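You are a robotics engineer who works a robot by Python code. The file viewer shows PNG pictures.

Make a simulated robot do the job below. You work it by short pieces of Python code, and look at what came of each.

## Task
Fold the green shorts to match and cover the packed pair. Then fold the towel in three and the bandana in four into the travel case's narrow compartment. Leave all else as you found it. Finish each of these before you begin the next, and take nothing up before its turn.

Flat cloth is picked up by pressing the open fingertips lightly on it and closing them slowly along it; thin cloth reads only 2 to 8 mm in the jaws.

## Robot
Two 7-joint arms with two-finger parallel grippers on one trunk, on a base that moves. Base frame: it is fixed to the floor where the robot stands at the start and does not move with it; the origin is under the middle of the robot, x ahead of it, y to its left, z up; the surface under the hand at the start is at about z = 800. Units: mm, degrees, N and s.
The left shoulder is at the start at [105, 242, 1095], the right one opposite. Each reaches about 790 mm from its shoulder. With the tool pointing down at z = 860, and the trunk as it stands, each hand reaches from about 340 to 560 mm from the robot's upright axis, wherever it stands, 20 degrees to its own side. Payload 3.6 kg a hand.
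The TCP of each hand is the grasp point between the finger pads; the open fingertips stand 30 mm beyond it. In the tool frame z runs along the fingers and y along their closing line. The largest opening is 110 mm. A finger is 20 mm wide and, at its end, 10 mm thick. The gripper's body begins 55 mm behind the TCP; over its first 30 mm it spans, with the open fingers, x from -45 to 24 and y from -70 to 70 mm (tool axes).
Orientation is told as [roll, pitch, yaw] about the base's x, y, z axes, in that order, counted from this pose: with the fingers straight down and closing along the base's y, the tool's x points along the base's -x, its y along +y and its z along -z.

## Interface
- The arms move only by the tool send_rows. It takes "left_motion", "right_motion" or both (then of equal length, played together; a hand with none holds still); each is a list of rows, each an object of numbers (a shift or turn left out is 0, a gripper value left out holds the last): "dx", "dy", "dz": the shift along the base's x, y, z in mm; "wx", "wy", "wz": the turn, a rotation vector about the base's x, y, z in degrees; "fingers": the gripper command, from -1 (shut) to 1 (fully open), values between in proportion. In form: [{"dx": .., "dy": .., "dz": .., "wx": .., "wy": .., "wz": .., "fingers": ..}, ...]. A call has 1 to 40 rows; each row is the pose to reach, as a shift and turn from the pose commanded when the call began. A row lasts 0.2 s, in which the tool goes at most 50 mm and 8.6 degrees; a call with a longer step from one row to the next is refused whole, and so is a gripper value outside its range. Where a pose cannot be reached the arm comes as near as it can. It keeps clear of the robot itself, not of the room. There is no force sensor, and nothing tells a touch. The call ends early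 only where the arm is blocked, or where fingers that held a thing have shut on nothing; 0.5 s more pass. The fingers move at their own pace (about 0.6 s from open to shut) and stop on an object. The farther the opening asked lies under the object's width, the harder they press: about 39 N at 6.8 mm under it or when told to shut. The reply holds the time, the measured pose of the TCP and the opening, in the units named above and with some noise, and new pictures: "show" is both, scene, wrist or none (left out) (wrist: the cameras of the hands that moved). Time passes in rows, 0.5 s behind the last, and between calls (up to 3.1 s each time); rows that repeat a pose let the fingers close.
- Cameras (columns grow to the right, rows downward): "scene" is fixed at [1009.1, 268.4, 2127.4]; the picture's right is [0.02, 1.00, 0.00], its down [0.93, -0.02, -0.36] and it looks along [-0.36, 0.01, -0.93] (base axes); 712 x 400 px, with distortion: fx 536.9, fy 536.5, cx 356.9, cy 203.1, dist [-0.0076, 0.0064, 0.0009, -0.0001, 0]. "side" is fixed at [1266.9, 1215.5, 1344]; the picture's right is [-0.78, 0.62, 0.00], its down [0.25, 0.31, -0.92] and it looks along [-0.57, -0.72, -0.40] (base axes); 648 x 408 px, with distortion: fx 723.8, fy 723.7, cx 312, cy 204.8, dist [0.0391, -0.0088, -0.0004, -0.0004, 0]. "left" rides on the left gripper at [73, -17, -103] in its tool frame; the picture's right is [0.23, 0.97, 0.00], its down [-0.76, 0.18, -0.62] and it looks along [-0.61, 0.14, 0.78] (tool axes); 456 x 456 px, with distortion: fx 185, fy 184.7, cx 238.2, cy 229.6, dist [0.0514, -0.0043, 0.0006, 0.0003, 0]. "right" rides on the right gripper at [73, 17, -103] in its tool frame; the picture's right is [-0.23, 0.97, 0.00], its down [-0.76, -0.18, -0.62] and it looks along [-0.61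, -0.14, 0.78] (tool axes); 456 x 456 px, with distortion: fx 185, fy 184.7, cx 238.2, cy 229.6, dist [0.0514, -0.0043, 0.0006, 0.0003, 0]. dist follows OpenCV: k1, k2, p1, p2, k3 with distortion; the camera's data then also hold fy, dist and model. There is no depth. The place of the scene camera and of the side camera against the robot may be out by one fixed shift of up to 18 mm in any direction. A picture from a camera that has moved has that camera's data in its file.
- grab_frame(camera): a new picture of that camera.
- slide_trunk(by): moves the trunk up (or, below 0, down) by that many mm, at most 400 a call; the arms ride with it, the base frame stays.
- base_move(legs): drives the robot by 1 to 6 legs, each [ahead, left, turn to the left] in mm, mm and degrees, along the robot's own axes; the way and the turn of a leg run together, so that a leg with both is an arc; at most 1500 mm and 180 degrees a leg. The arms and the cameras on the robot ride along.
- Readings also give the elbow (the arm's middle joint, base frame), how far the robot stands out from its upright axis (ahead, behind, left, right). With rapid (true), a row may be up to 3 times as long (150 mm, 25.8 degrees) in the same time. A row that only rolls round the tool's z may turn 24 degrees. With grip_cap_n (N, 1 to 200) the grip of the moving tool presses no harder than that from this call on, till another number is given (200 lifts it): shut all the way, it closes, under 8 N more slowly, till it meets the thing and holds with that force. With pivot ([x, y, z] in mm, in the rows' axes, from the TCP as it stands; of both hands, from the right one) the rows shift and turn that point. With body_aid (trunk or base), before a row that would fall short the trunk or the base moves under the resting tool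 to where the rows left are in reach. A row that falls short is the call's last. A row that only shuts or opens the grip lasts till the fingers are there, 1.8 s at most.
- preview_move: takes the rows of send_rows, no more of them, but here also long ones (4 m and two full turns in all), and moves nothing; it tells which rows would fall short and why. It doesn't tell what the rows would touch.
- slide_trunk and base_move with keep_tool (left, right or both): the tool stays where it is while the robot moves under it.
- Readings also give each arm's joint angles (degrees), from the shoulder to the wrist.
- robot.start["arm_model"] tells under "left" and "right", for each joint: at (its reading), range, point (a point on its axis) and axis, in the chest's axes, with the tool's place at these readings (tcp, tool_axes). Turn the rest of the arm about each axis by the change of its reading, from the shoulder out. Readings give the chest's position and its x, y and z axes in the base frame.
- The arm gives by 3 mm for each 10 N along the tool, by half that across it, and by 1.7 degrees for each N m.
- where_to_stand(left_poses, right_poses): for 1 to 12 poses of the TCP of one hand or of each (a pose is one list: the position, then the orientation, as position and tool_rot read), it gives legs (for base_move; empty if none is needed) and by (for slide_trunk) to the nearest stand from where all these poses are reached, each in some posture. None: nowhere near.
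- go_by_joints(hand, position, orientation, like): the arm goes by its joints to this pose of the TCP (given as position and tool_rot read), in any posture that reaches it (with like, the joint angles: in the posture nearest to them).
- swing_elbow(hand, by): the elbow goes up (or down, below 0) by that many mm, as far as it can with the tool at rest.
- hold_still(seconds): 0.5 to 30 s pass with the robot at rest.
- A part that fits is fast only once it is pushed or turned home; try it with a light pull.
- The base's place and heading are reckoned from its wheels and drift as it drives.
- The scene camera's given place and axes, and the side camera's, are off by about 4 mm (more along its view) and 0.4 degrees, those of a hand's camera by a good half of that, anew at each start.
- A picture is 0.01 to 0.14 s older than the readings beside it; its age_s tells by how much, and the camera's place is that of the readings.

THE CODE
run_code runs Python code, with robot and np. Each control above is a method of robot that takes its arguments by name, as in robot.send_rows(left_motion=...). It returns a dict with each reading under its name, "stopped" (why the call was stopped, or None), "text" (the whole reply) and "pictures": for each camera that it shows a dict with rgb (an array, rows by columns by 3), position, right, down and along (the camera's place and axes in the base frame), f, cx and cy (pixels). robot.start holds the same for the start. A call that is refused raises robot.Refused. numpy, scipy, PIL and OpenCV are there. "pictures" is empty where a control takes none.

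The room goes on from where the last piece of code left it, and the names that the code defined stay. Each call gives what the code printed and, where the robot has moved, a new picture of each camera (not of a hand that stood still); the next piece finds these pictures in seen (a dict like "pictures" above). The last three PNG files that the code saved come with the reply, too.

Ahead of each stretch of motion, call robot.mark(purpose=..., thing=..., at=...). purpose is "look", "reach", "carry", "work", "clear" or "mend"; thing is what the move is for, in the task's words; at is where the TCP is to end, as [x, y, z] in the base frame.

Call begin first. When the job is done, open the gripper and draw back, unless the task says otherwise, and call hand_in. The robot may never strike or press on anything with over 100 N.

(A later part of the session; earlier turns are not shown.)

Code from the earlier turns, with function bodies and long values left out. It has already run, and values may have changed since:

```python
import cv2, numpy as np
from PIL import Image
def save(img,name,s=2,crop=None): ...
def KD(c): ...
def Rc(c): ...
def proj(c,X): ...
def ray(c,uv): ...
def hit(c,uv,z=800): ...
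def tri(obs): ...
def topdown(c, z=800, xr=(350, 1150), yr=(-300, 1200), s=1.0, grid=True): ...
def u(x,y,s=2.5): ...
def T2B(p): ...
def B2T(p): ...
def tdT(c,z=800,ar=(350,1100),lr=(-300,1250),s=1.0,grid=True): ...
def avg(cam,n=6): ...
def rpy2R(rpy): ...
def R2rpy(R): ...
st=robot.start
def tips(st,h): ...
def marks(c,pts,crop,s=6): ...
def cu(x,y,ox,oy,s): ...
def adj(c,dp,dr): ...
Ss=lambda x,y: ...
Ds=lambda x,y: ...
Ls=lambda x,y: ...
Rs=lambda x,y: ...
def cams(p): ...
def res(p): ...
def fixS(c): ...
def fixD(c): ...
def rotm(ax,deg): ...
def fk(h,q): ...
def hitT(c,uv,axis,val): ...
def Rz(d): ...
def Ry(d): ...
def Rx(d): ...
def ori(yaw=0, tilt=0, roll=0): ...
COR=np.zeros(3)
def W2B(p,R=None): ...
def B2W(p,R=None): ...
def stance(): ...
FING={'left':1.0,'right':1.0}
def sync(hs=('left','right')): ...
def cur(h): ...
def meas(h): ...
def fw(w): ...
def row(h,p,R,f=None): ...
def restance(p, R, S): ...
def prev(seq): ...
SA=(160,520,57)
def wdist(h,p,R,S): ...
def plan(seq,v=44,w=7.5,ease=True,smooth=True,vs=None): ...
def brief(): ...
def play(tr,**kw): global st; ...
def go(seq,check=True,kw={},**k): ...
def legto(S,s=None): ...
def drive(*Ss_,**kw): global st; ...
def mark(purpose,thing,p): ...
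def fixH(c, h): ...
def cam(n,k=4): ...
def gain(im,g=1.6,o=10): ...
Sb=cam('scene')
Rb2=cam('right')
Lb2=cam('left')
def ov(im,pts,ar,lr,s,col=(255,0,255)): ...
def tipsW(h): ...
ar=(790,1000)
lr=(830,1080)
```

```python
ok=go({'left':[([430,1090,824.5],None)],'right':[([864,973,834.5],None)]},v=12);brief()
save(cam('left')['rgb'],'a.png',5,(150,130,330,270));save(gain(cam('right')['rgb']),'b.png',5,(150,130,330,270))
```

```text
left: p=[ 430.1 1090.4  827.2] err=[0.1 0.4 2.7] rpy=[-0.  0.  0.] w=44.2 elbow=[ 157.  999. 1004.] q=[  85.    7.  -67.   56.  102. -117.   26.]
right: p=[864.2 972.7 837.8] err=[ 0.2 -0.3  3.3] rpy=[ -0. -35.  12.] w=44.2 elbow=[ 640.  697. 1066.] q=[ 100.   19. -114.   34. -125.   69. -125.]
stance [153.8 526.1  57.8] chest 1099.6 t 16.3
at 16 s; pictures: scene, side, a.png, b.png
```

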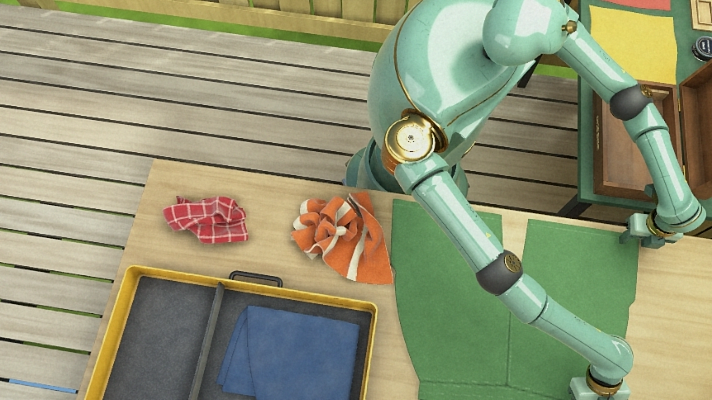

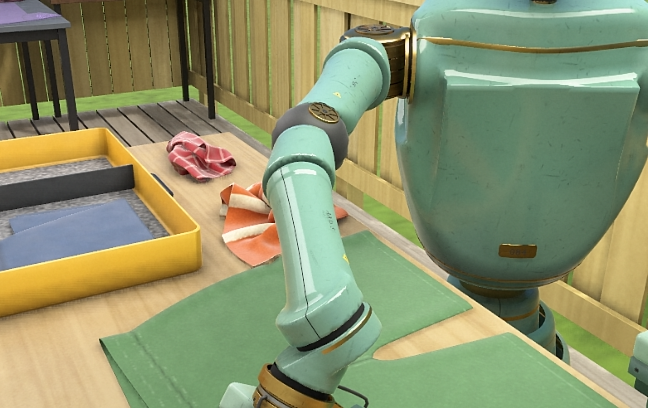

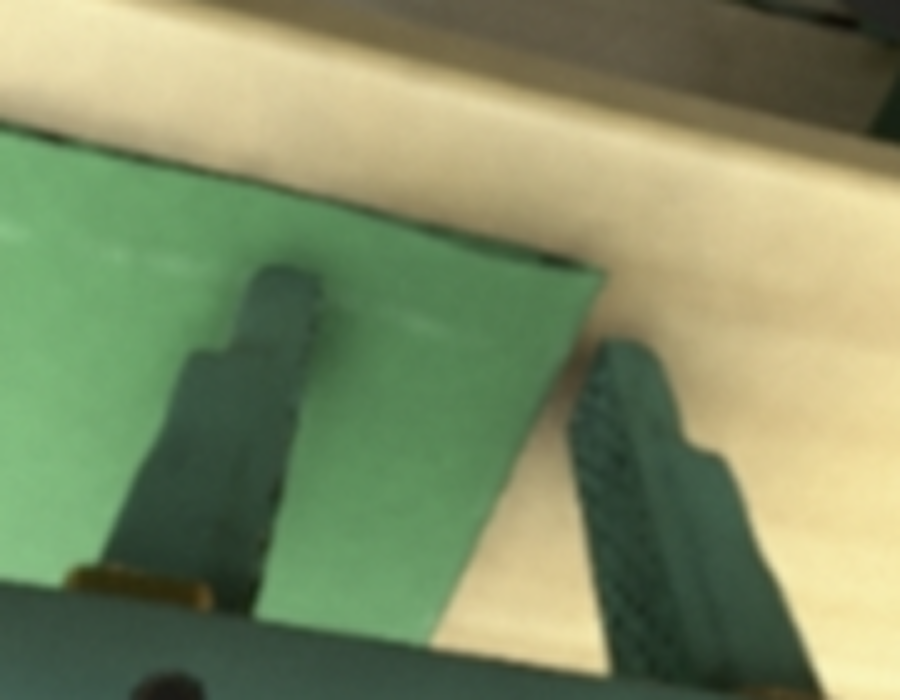

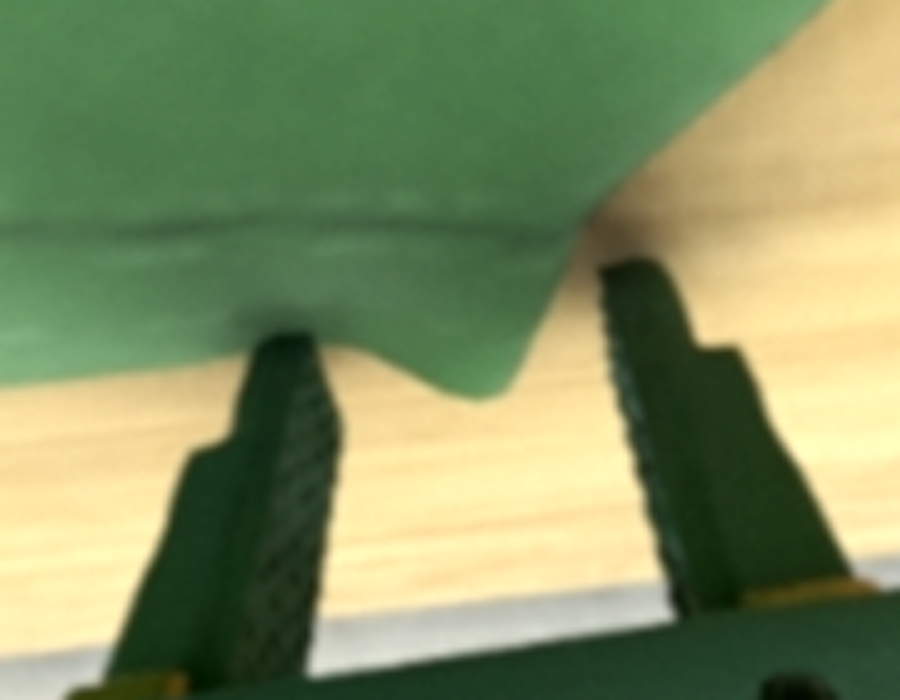

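```python
def pinch(spec,n=6,wend=14,**kw):
    # spec: hand -> shift along the tool's y (mm) over the whole closing
    tr={}
    for h,sh in spec.items():
        p,R=cur(h);w0=(FING[h]+1)*55;y=R[:,1].copy();y[2]=0
        ws=list(np.linspace(w0,wend,n+1)[1:])
        tr[h]=[(p+y*sh*(w0-w)/(w0-4),R,fw(w)) for w in ws]+[(p+y*sh,R,-1.0)]*2
    return play(tr,**kw)
mark('work','green shorts: pinch the left side seam',[430,1075,826])
pinch({'left':-15,'right':-15});brief()
save(cam('left')['rgb'],'a.png',5,(150,130,330,270));save(gain(cam('right')['rgb']),'b.png',5,(150,130,330,270))
```

```text
left: p=[ 430.3 1077.4  829.2] err=[0.3 2.4 4.7] rpy=[0. 0. 0.] w=7.7 elbow=[ 153. 1000. 1002.] q=[  84.    8.  -68.   60.  104. -118.   30.]
right: p=[865.6 959.4 838.2] err=[-1.5  1.1  3.7] rpy=[  0. -35.  12.] w=5.0 elbow=[ 657.  678. 1075.] q=[ 102.   24. -115.   43. -127.   69. -121.]
stance [153.9 526.1  57.8] chest 1099.7 t 18.1
at 18 s; pictures: scene, right, left, side, a.png, b.png
```

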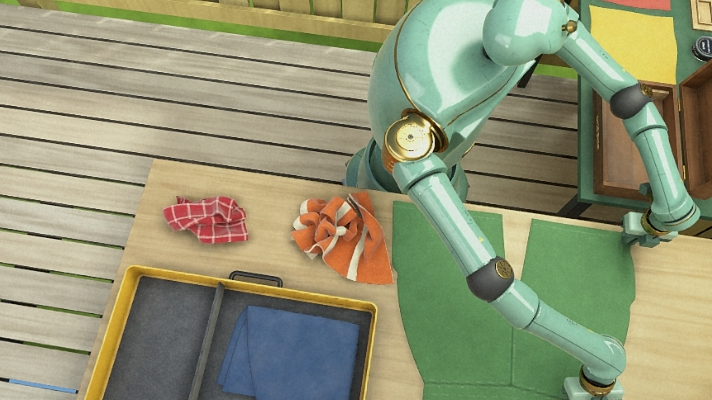

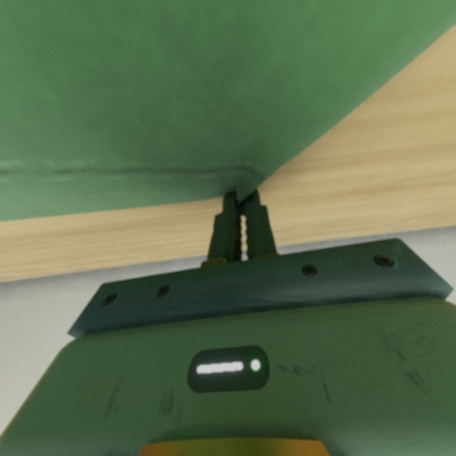

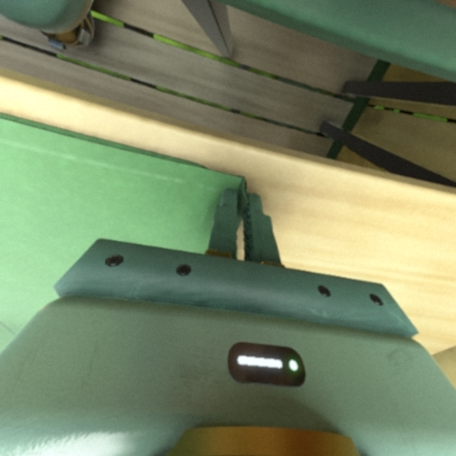

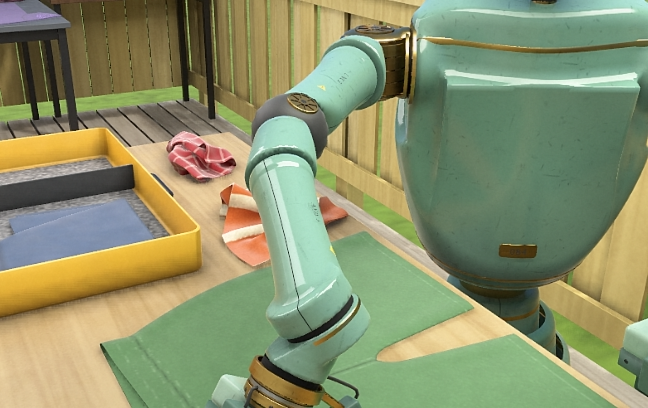

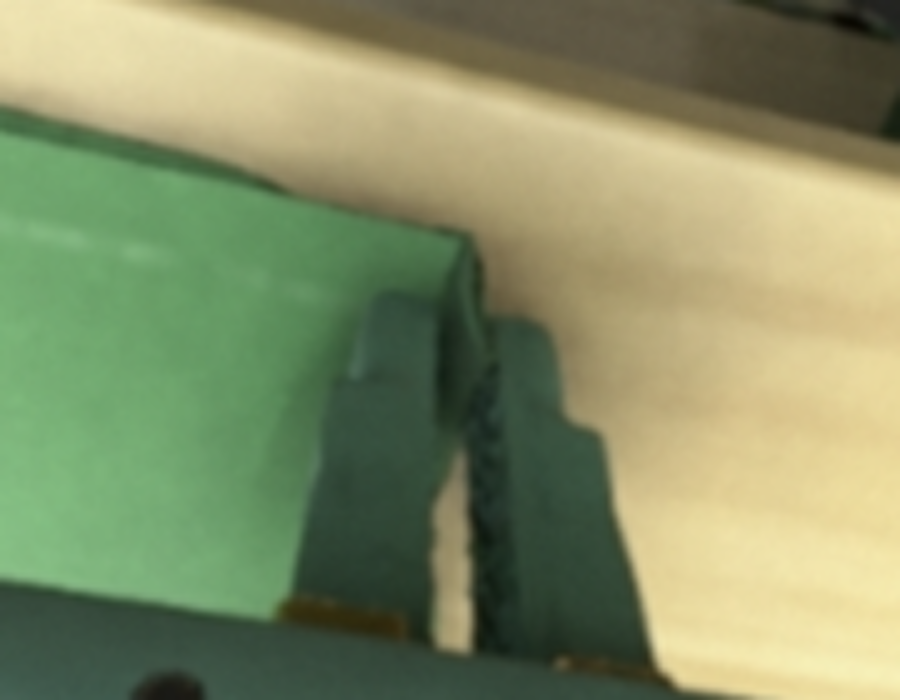

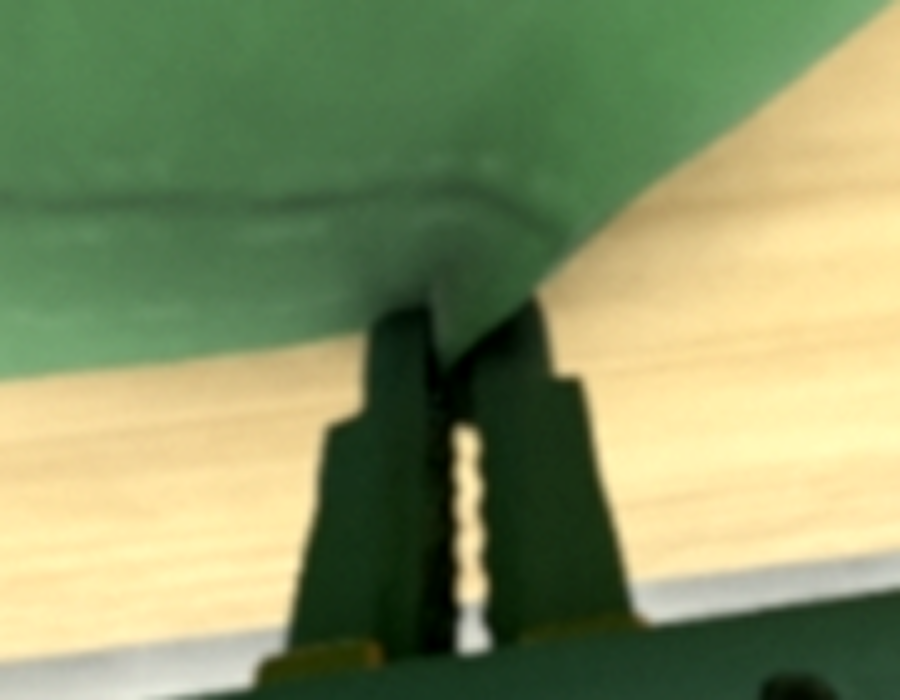

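```python
Sb=cam('scene');Db=cam('side')
Image.fromarray(tdT(Sb,z=802,ar=(380,950),lr=(400,1200),s=1.8)).save('a.png')
Image.fromarray(tdT(Db,z=802,ar=(380,950),lr=(400,1200),s=1.8)).save('b.png')
```

```text
at 18 s; pictures: a.png, b.png
```

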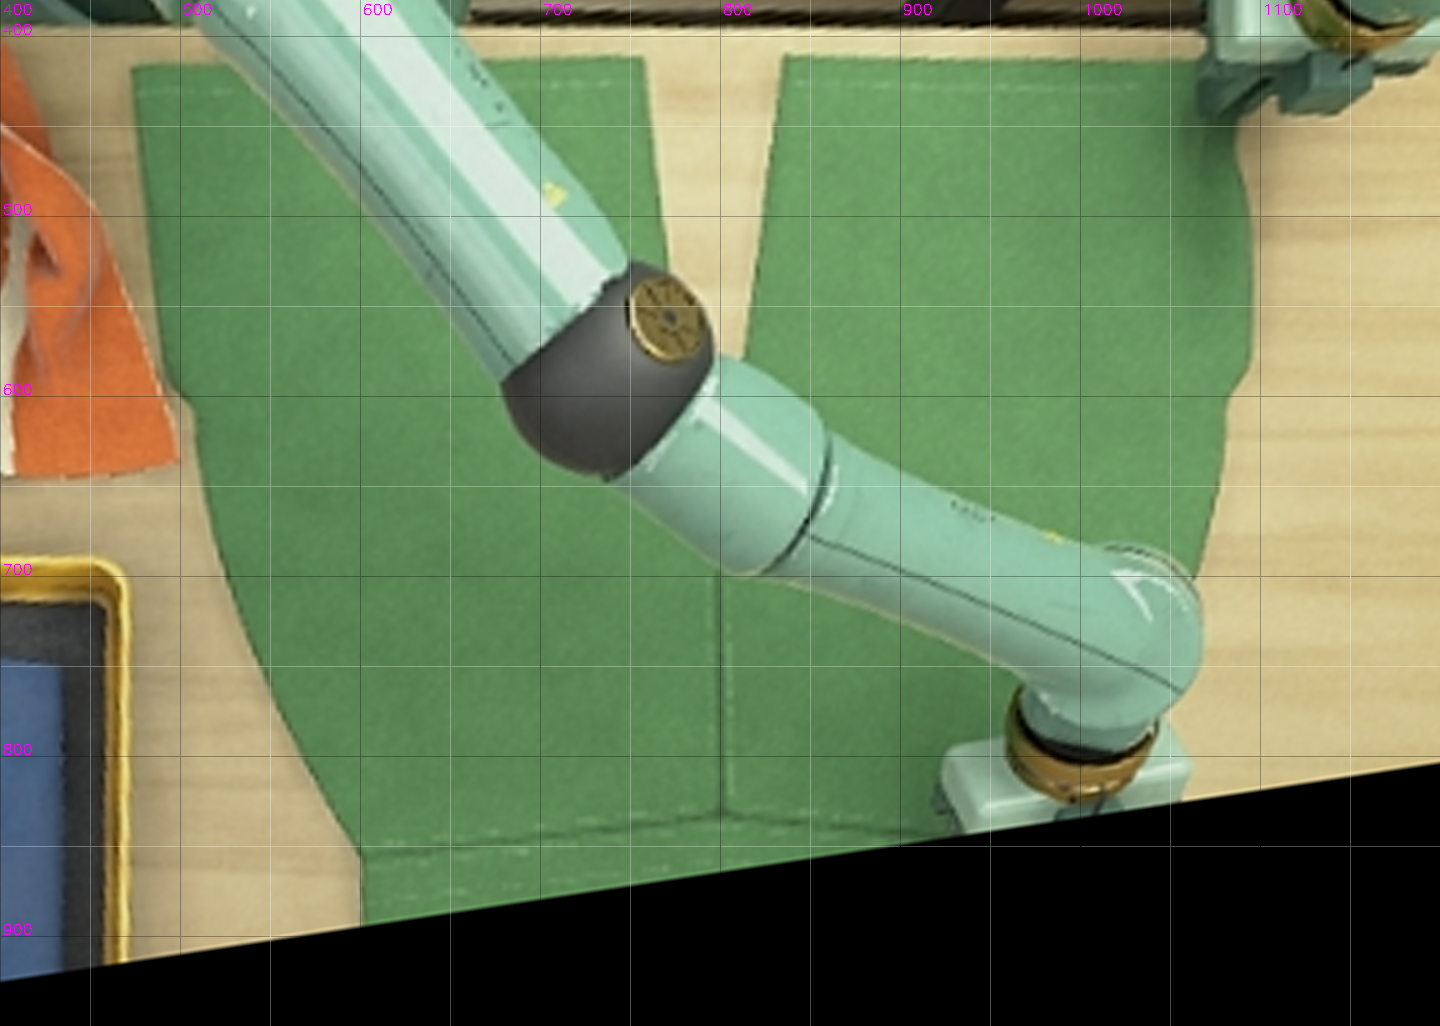

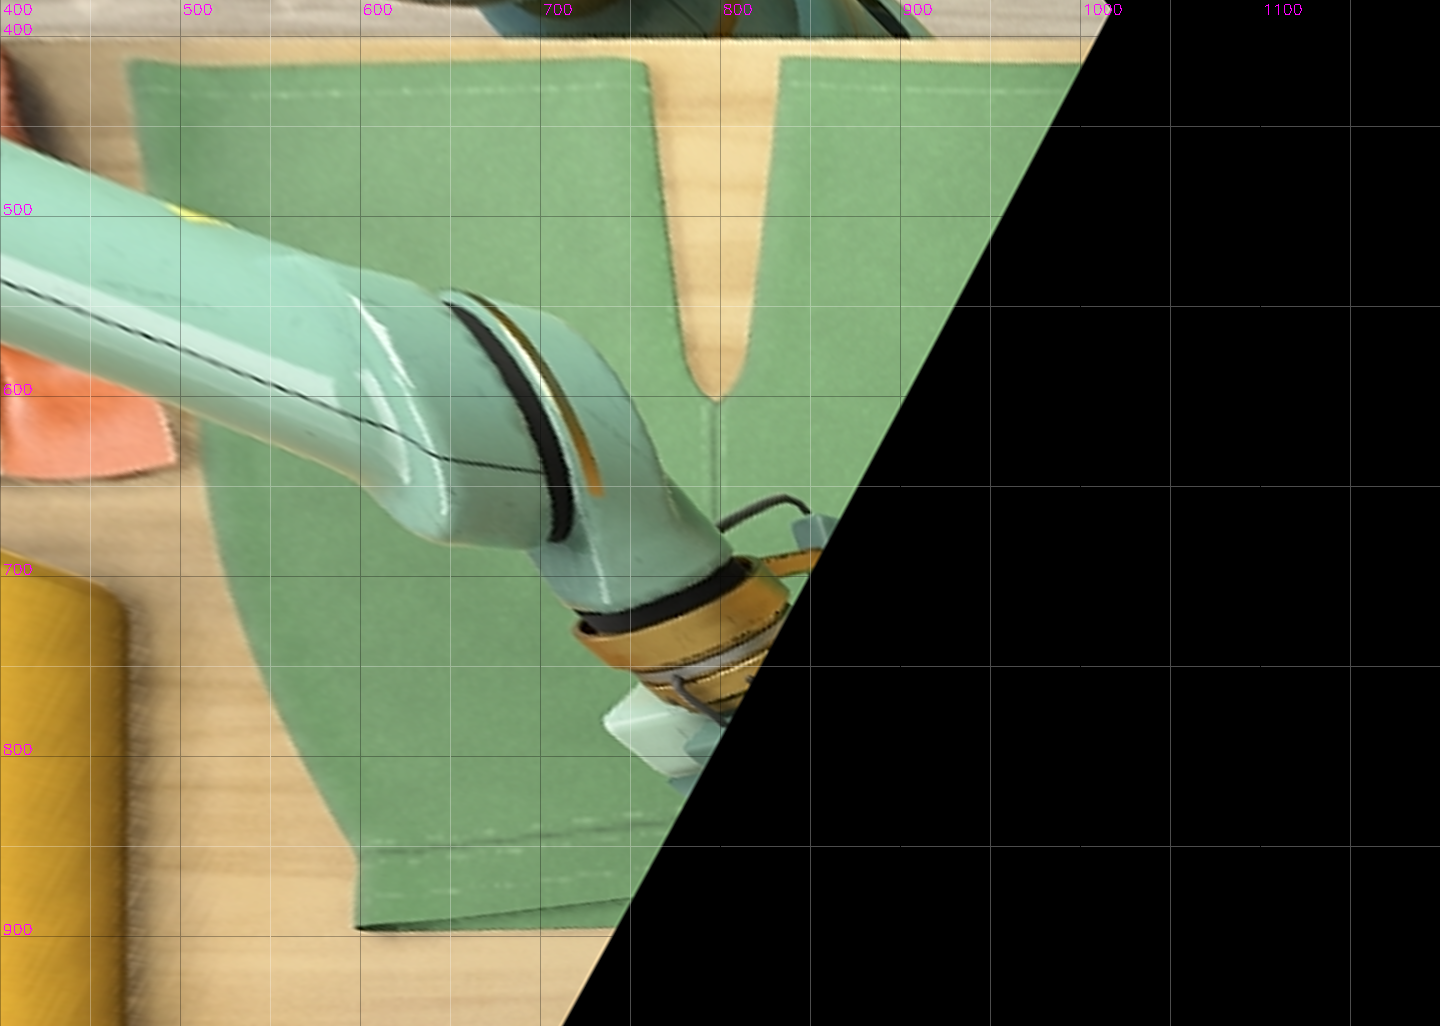

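```python
mark('work','green shorts: fold the left half over the right',[434,511,838])
ok=go({'left':[([430,1062,875],None),([431,974,827+165],None)],'right':[([866,952,865],None),([866,924,838+70],ori(8,35))]},v=35);brief()
if ok and min(st['left_width'],st['right_width'])>2:
    s=stance();drive((s[0],s[1]-250,s[2]));brief()
```

```text
left: p=[431.3 974.5 991.6] err=[ 0.3  0.5 -0.4] rpy=[-0. -0.  0.] w=4.6 elbow=[ 153. 1015. 1109.] q=[ 105.    9.  -75.   81.  138. -132.   63.]
right: p=[866.2 924.1 908.6] err=[0.2 0.1 0.6] rpy=[  0. -35.   8.] w=4.5 elbow=[ 684.  636. 1131.] q=[ 114.   33. -119.   60. -129.   80. -118.]
stance [153.9 526.1  57.8] chest 1099.1 t 19.9
left: p=[431.6 725.2 991.4] err=[0. 0. 0.] rpy=[-0. -0.  0.] w=4.6 elbow=[ 153.  766. 1109.] q=[ 105.    9.  -75.   81.  137. -132.   63.]
right: p=[866.3 673.8 908.4] err=[0. 0. 0.] rpy=[  0. -35.   8.] w=4.5 elbow=[ 684.  386. 1131.] q=[ 114.   33. -119.   60. -129.   80. -118.]
stance [155.4 271.6  57.9] chest 1099.2 t 22.2
at 22 s; pictures: scene, right, left, side
```

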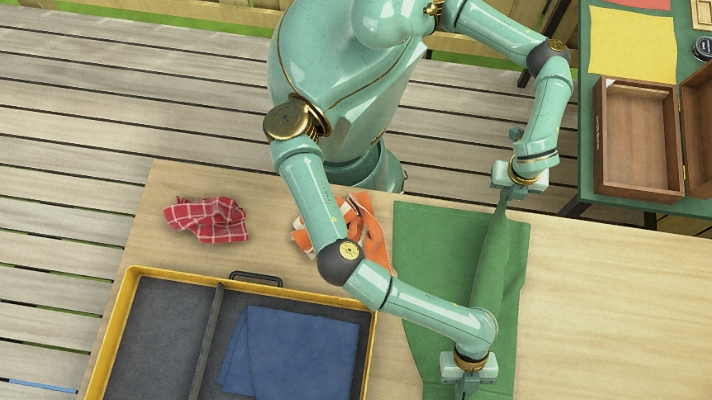

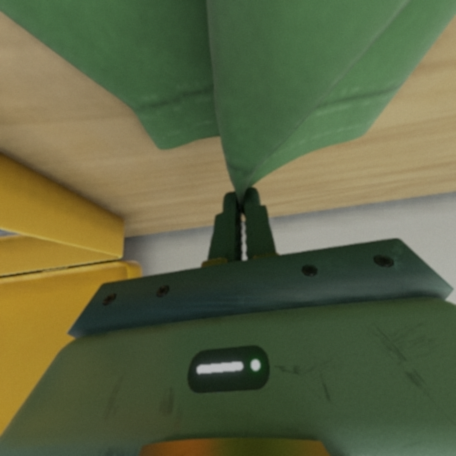

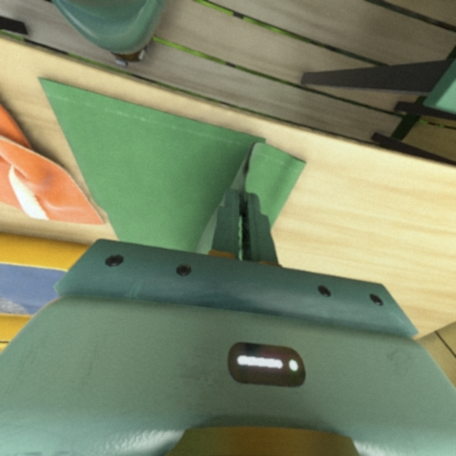

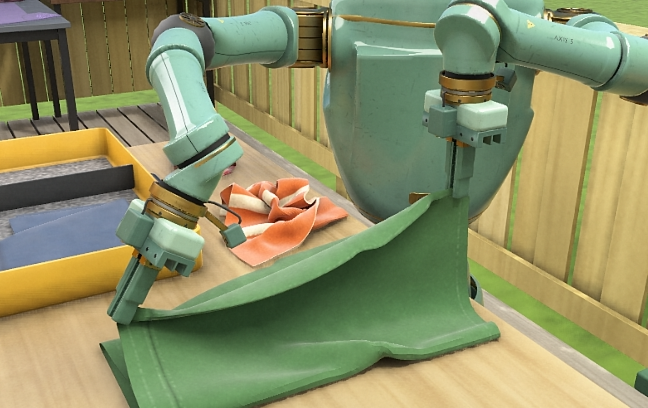

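```python
Sb=cam('scene');Db=cam('side');Lb2=cam('left');Rb2=cam('right')
save(Db['rgb'],'a.png',3.5,(80,150,540,408))
Image.fromarray(np.hstack([tdT(Sb,z=802,ar=(350,950),lr=(400,950),s=1.6),tdT(Lb2,z=798,ar=(350,950),lr=(400,950),s=1.6)])).save('b.png')
Image.fromarray(tdT(Rb2,z=807,ar=(700,1200),lr=(400,950),s=1.6)).save('c.png')
```

```text
at 22 s; pictures: a.png, b.png, c.png
```

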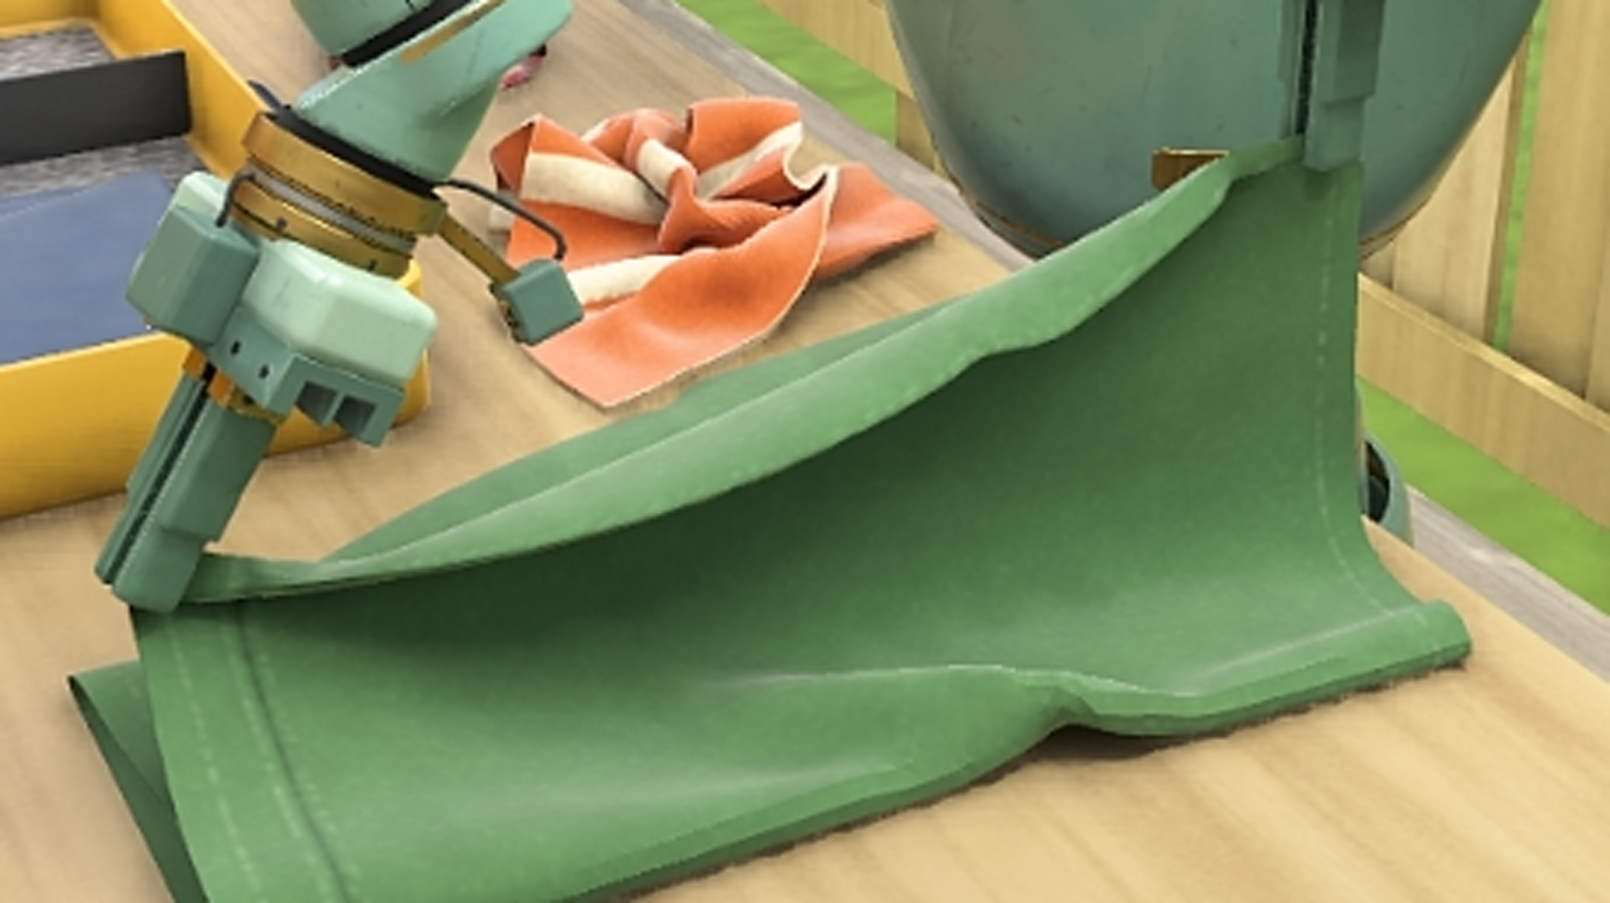

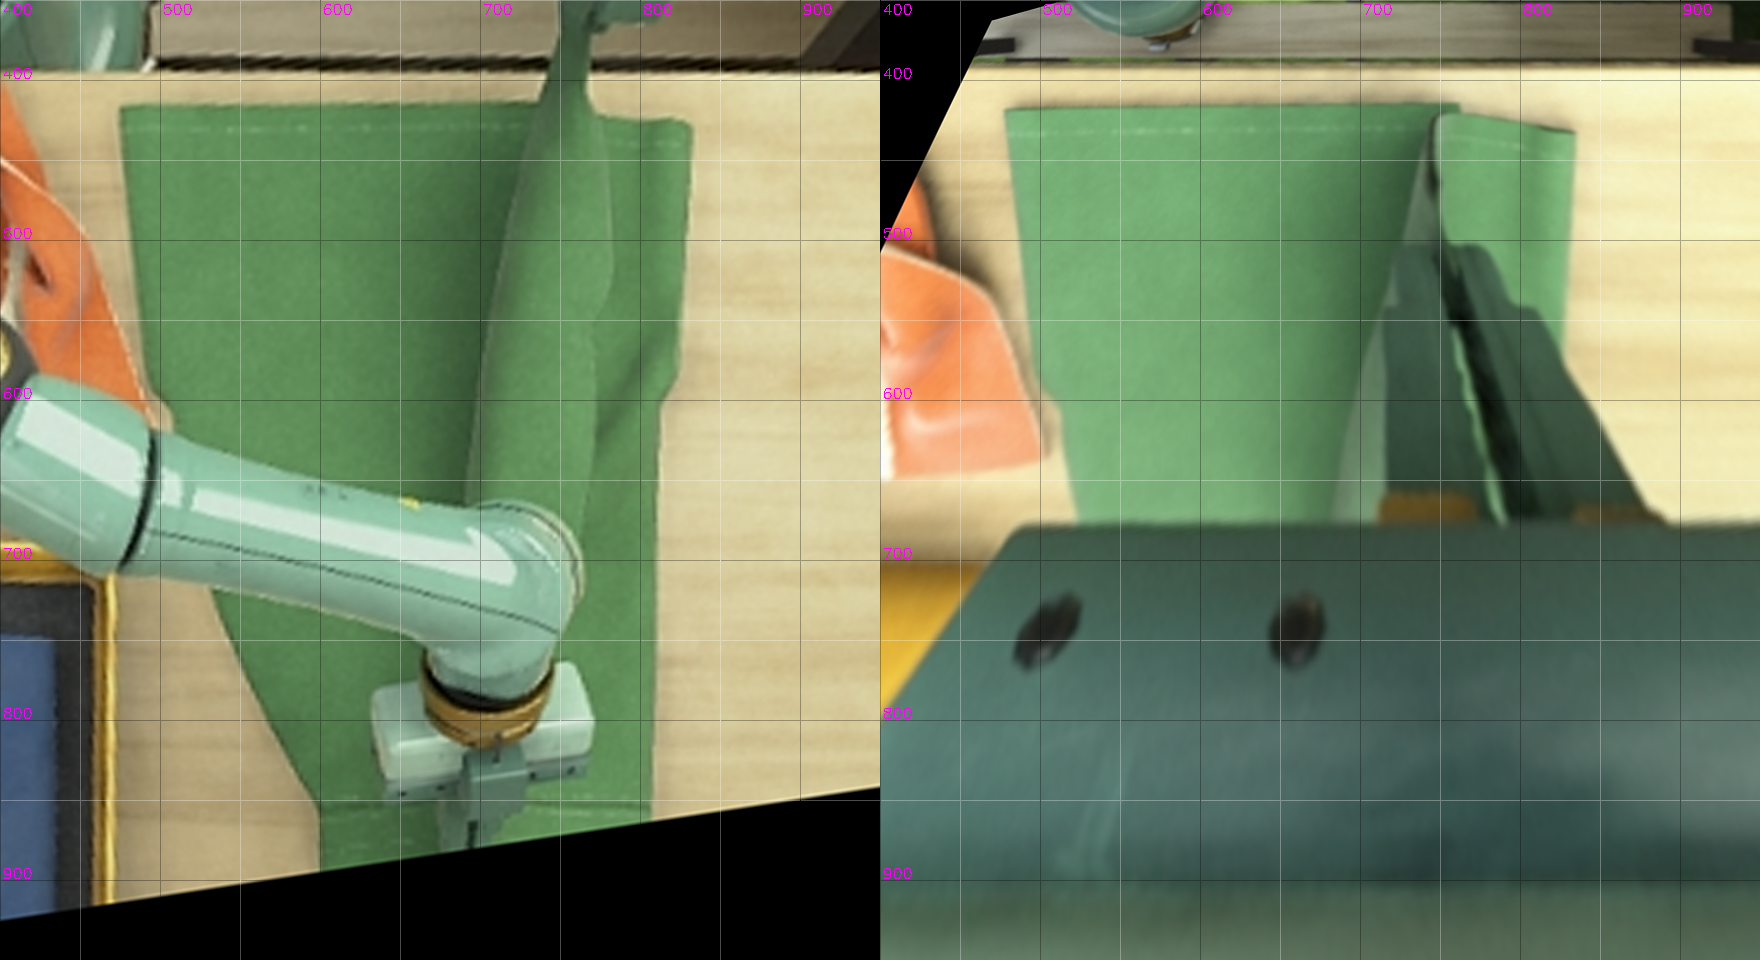

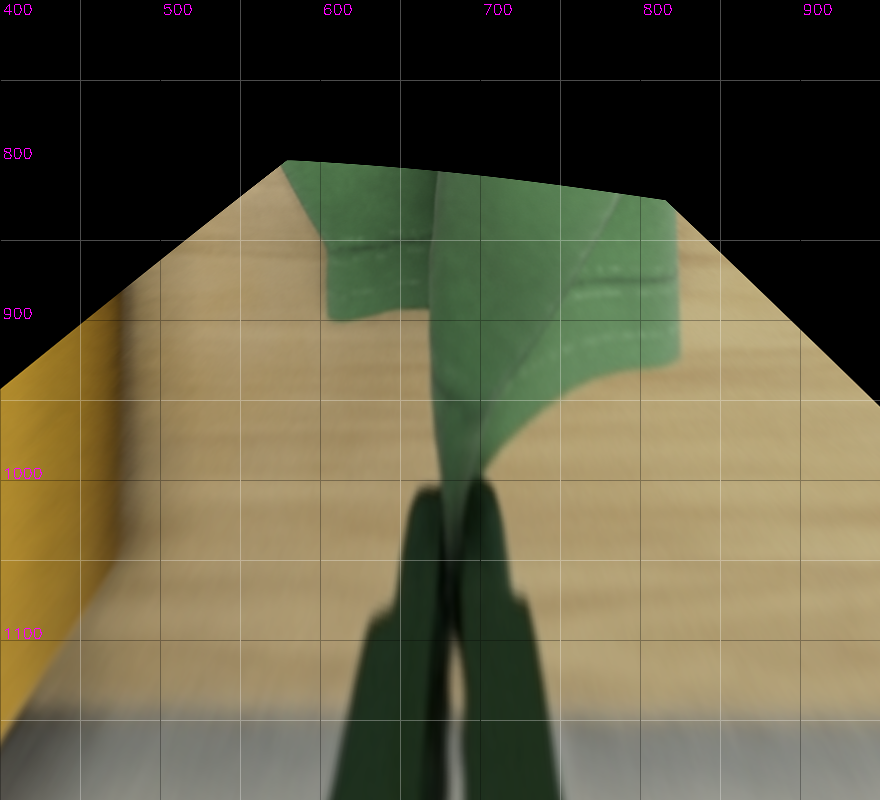

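```python
ZT={'left':795.,'right':805.}
def tp(h,a,l,hgt,R,f=None):
    return (np.array([a,l,ZT[h]+hgt])-30*R[:,2],R,f)
ok=go({'left':[tp('left',432,655,150,ori(0,0,58))],'right':[tp('right',883,668,62,ori(0,25,52))]},v=35);brief()
```

```text
left: p=[431.2 628.8 960.9] err=[-0.8 -0.8  0. ] rpy=[58. -0. -0.] w=4.3 elbow=[ 253.  648. 1203.] q=[ 128.  -19. -111.  101.  128. -136.  108.]
right: p=[875.  644.7 883.4] err=[-0.2  0.4 -0.3] rpy=[ 52. -25.   0.] w=4.5 elbow=[ 726.  235. 1069.] q=[  96.   62.  -98.   79. -105.   22. -116.]
stance [155.4 271.5  57.9] chest 1099.7 t 25.2
at 25 s; pictures: scene, right, left, side
```

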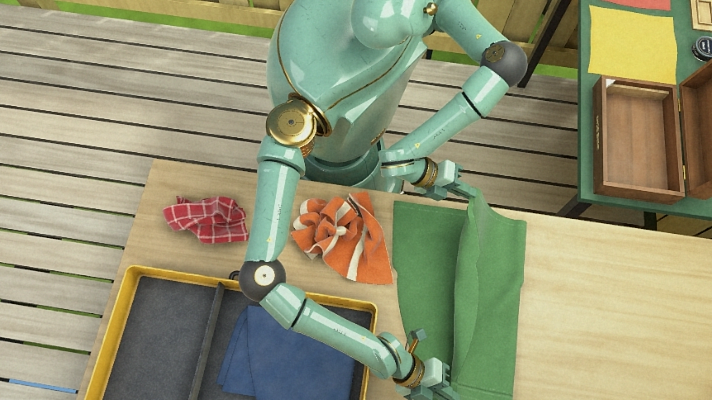

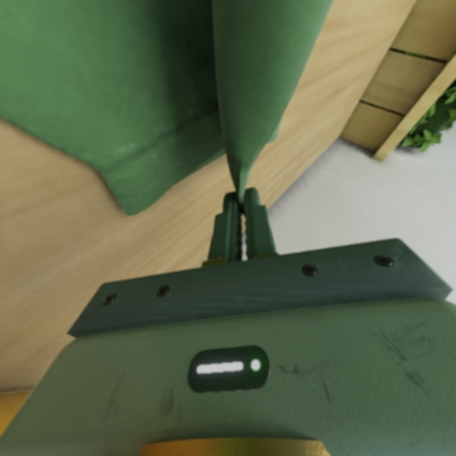

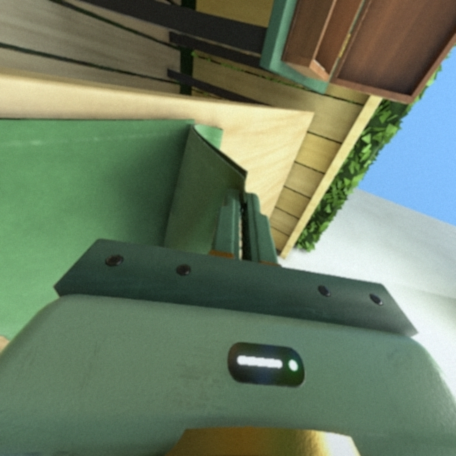

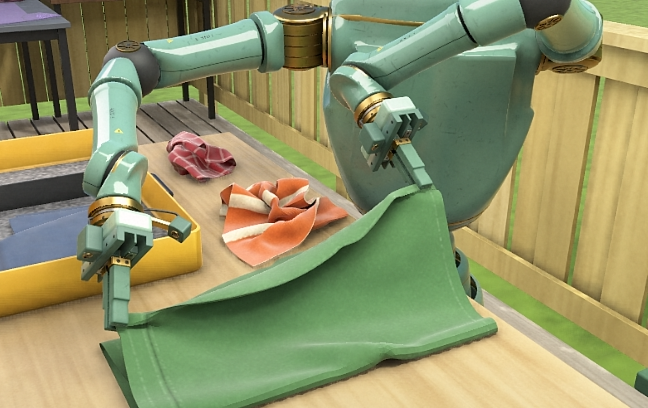

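```python
ok=go({'left':[tp('left',433,572,85,ori(0,0,28)),tp('left',434,509,14,ori(0,0,8))],'right':[tp('right',882,654,38,ori(0,25,40)),tp('right',881,640,16,ori(0,25,28))]},v=35);brief()
Sb=cam('scene');Db=cam('side')
save(Db['rgb'],'a.png',3.5,(80,150,540,408))
Image.fromarray(tdT(Sb,z=804,ar=(350,950),lr=(400,950),s=1.6)).save('b.png')
```

```text
left: p=[433.9 504.1 839.8] err=[-0.1 -0.7  1.1] rpy=[ 8. -0.  0.] w=4.3 elbow=[ 238.  690. 1031.] q=[  92.  -11.  -94.   99.  114. -120.   94.]
right: p=[869.7 626.3 844.7] err=[-0.1  0.4 -0.3] rpy=[ 28. -25.   0.] w=4.5 elbow=[ 725.  269. 1082.] q=[ 102.   56. -106.   79. -126.   49. -104.]
stance [155.4 271.5  57.9] chest 1098.8 t 27.5
at 28 s; pictures: scene, right, left, side, a.png, b.png
```

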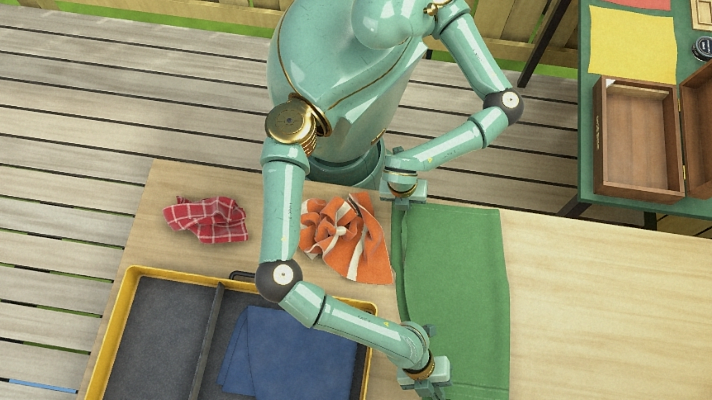

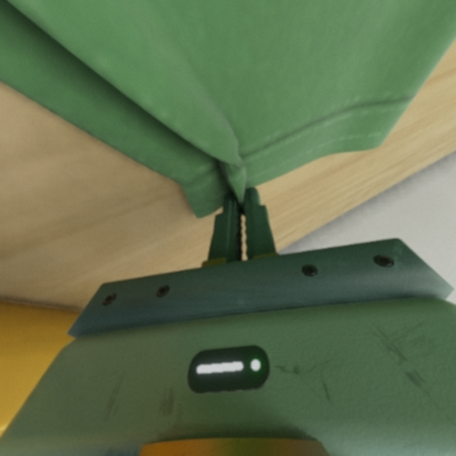

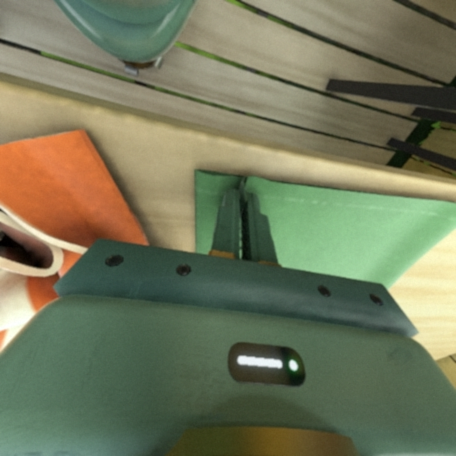

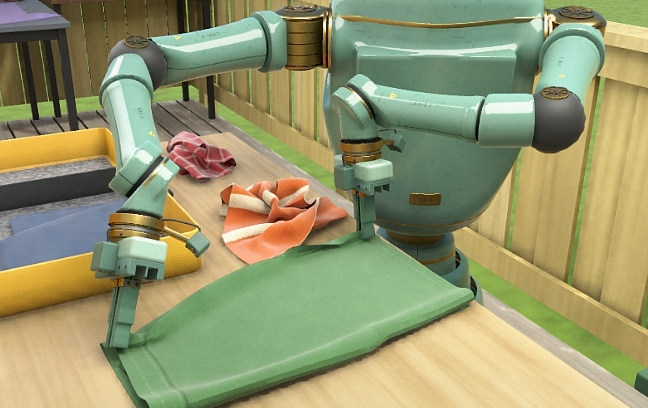

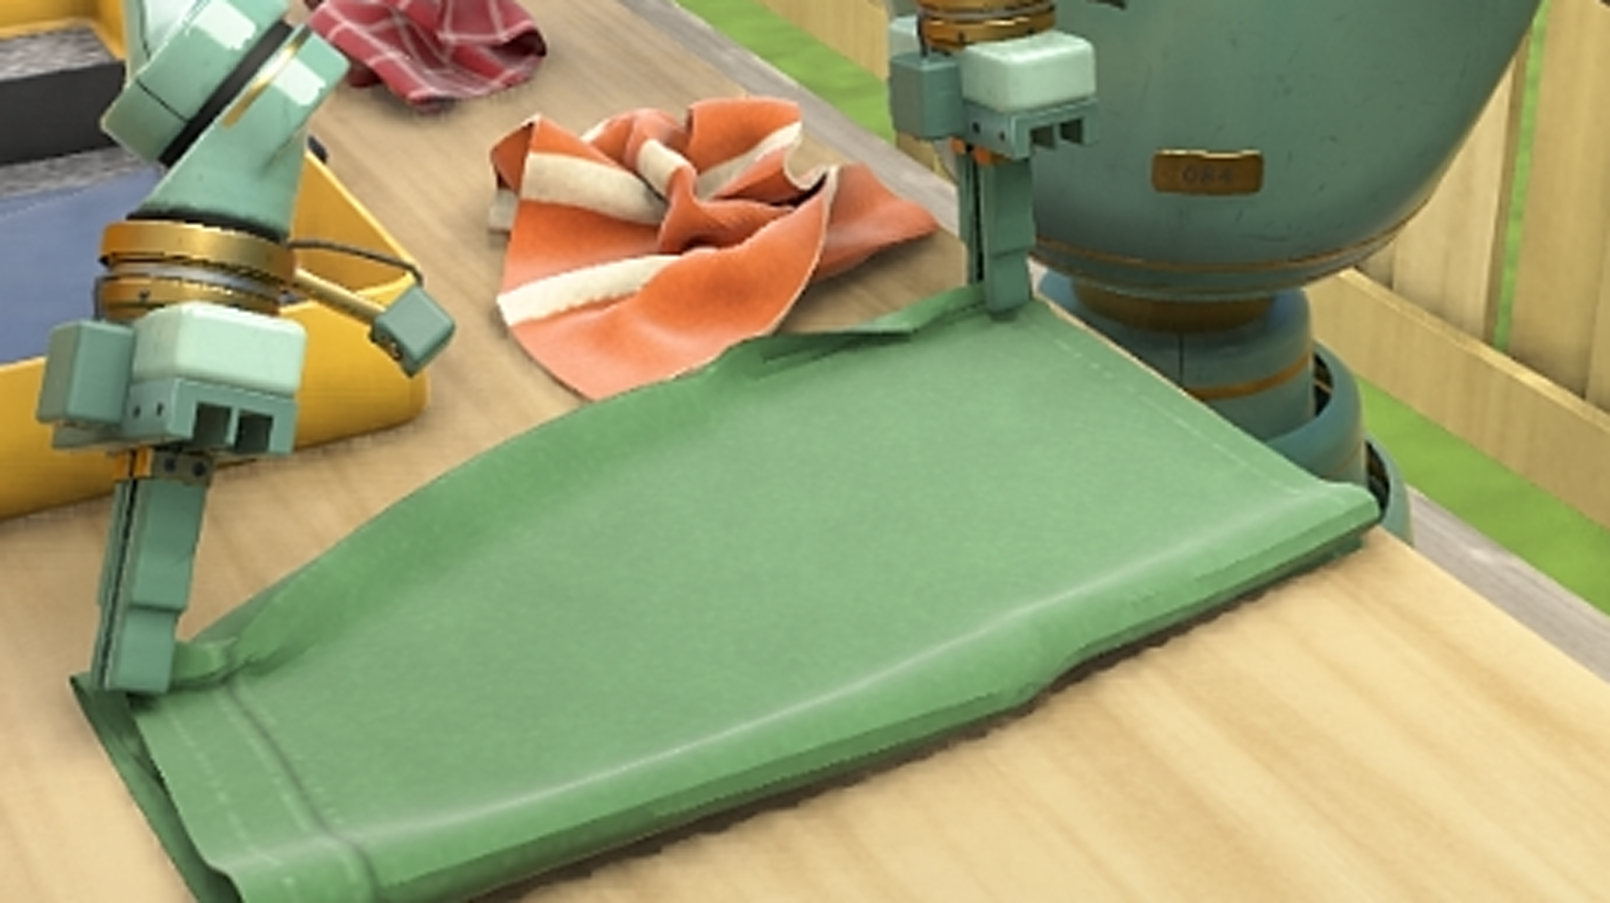

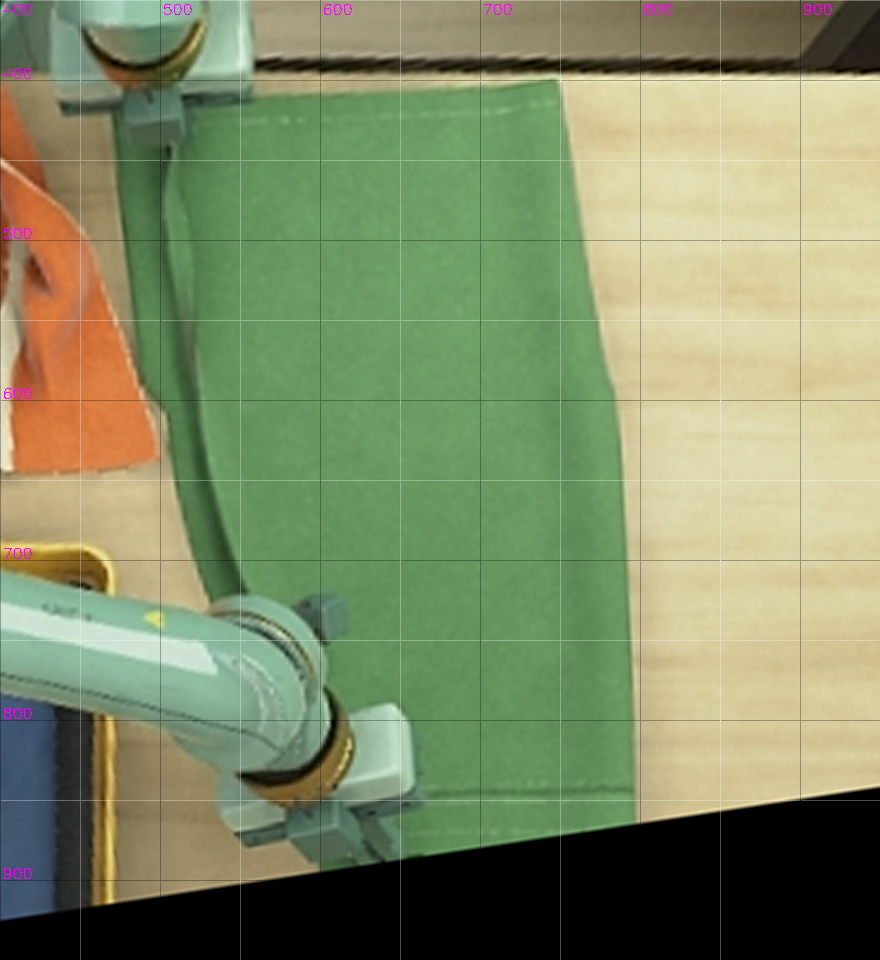

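```python
mark('clear','green shorts',[450,500,930])
def openrow(spec):
    return play({h:[(cur(h)[0]+np.array(d,float),cur(h)[1],fw(w))] for h,(w,d) in spec.items()})
openrow({'left':(36,[0,0,2]),'right':(36,[0,-4,8])})
ok=go({'left':[tp('left',436,492,25,ori(0,0,5),fw(50)),tp('left',455,500,110,ori(0,0,0),fw(70))],'right':[tp('right',880,618,35,ori(0,25,22),fw(50)),tp('right',830,590,150,ori(0,15,5),fw(70))]},v=40);brief()
Sb=cam('scene');Db=cam('side')
save(Db['rgb'],'a.png',3.5,(80,150,540,408))
Image.fromarray(np.hstack([tdT(Sb,z=804,ar=(350,950),lr=(400,950),s=1.6),tdT(Db,z=804,ar=(350,950),lr=(400,950),s=1.6)])).save('b.png')
```

```text
left: p=[454.4 498.7 935.3] err=[-0.6 -1.3  0.3] rpy=[-0.  0.  0.] w=68.3 elbow=[ 244.  693. 1085.] q=[ 101.  -12.  -82.   94.  130. -122.   90.]
right: p=[822.4 587.3 984.3] err=[ 0.1 -0.   0.4] rpy=[  5. -15.  -0.] w=68.5 elbow=[ 712.  288. 1172.] q=[ 127.   50. -114.   79. -118.   98. -125.]
stance [155.4 271.5  57.9] chest 1099.4 t 30.1
at 30 s; pictures: scene, right, left, side, a.png, b.png
```

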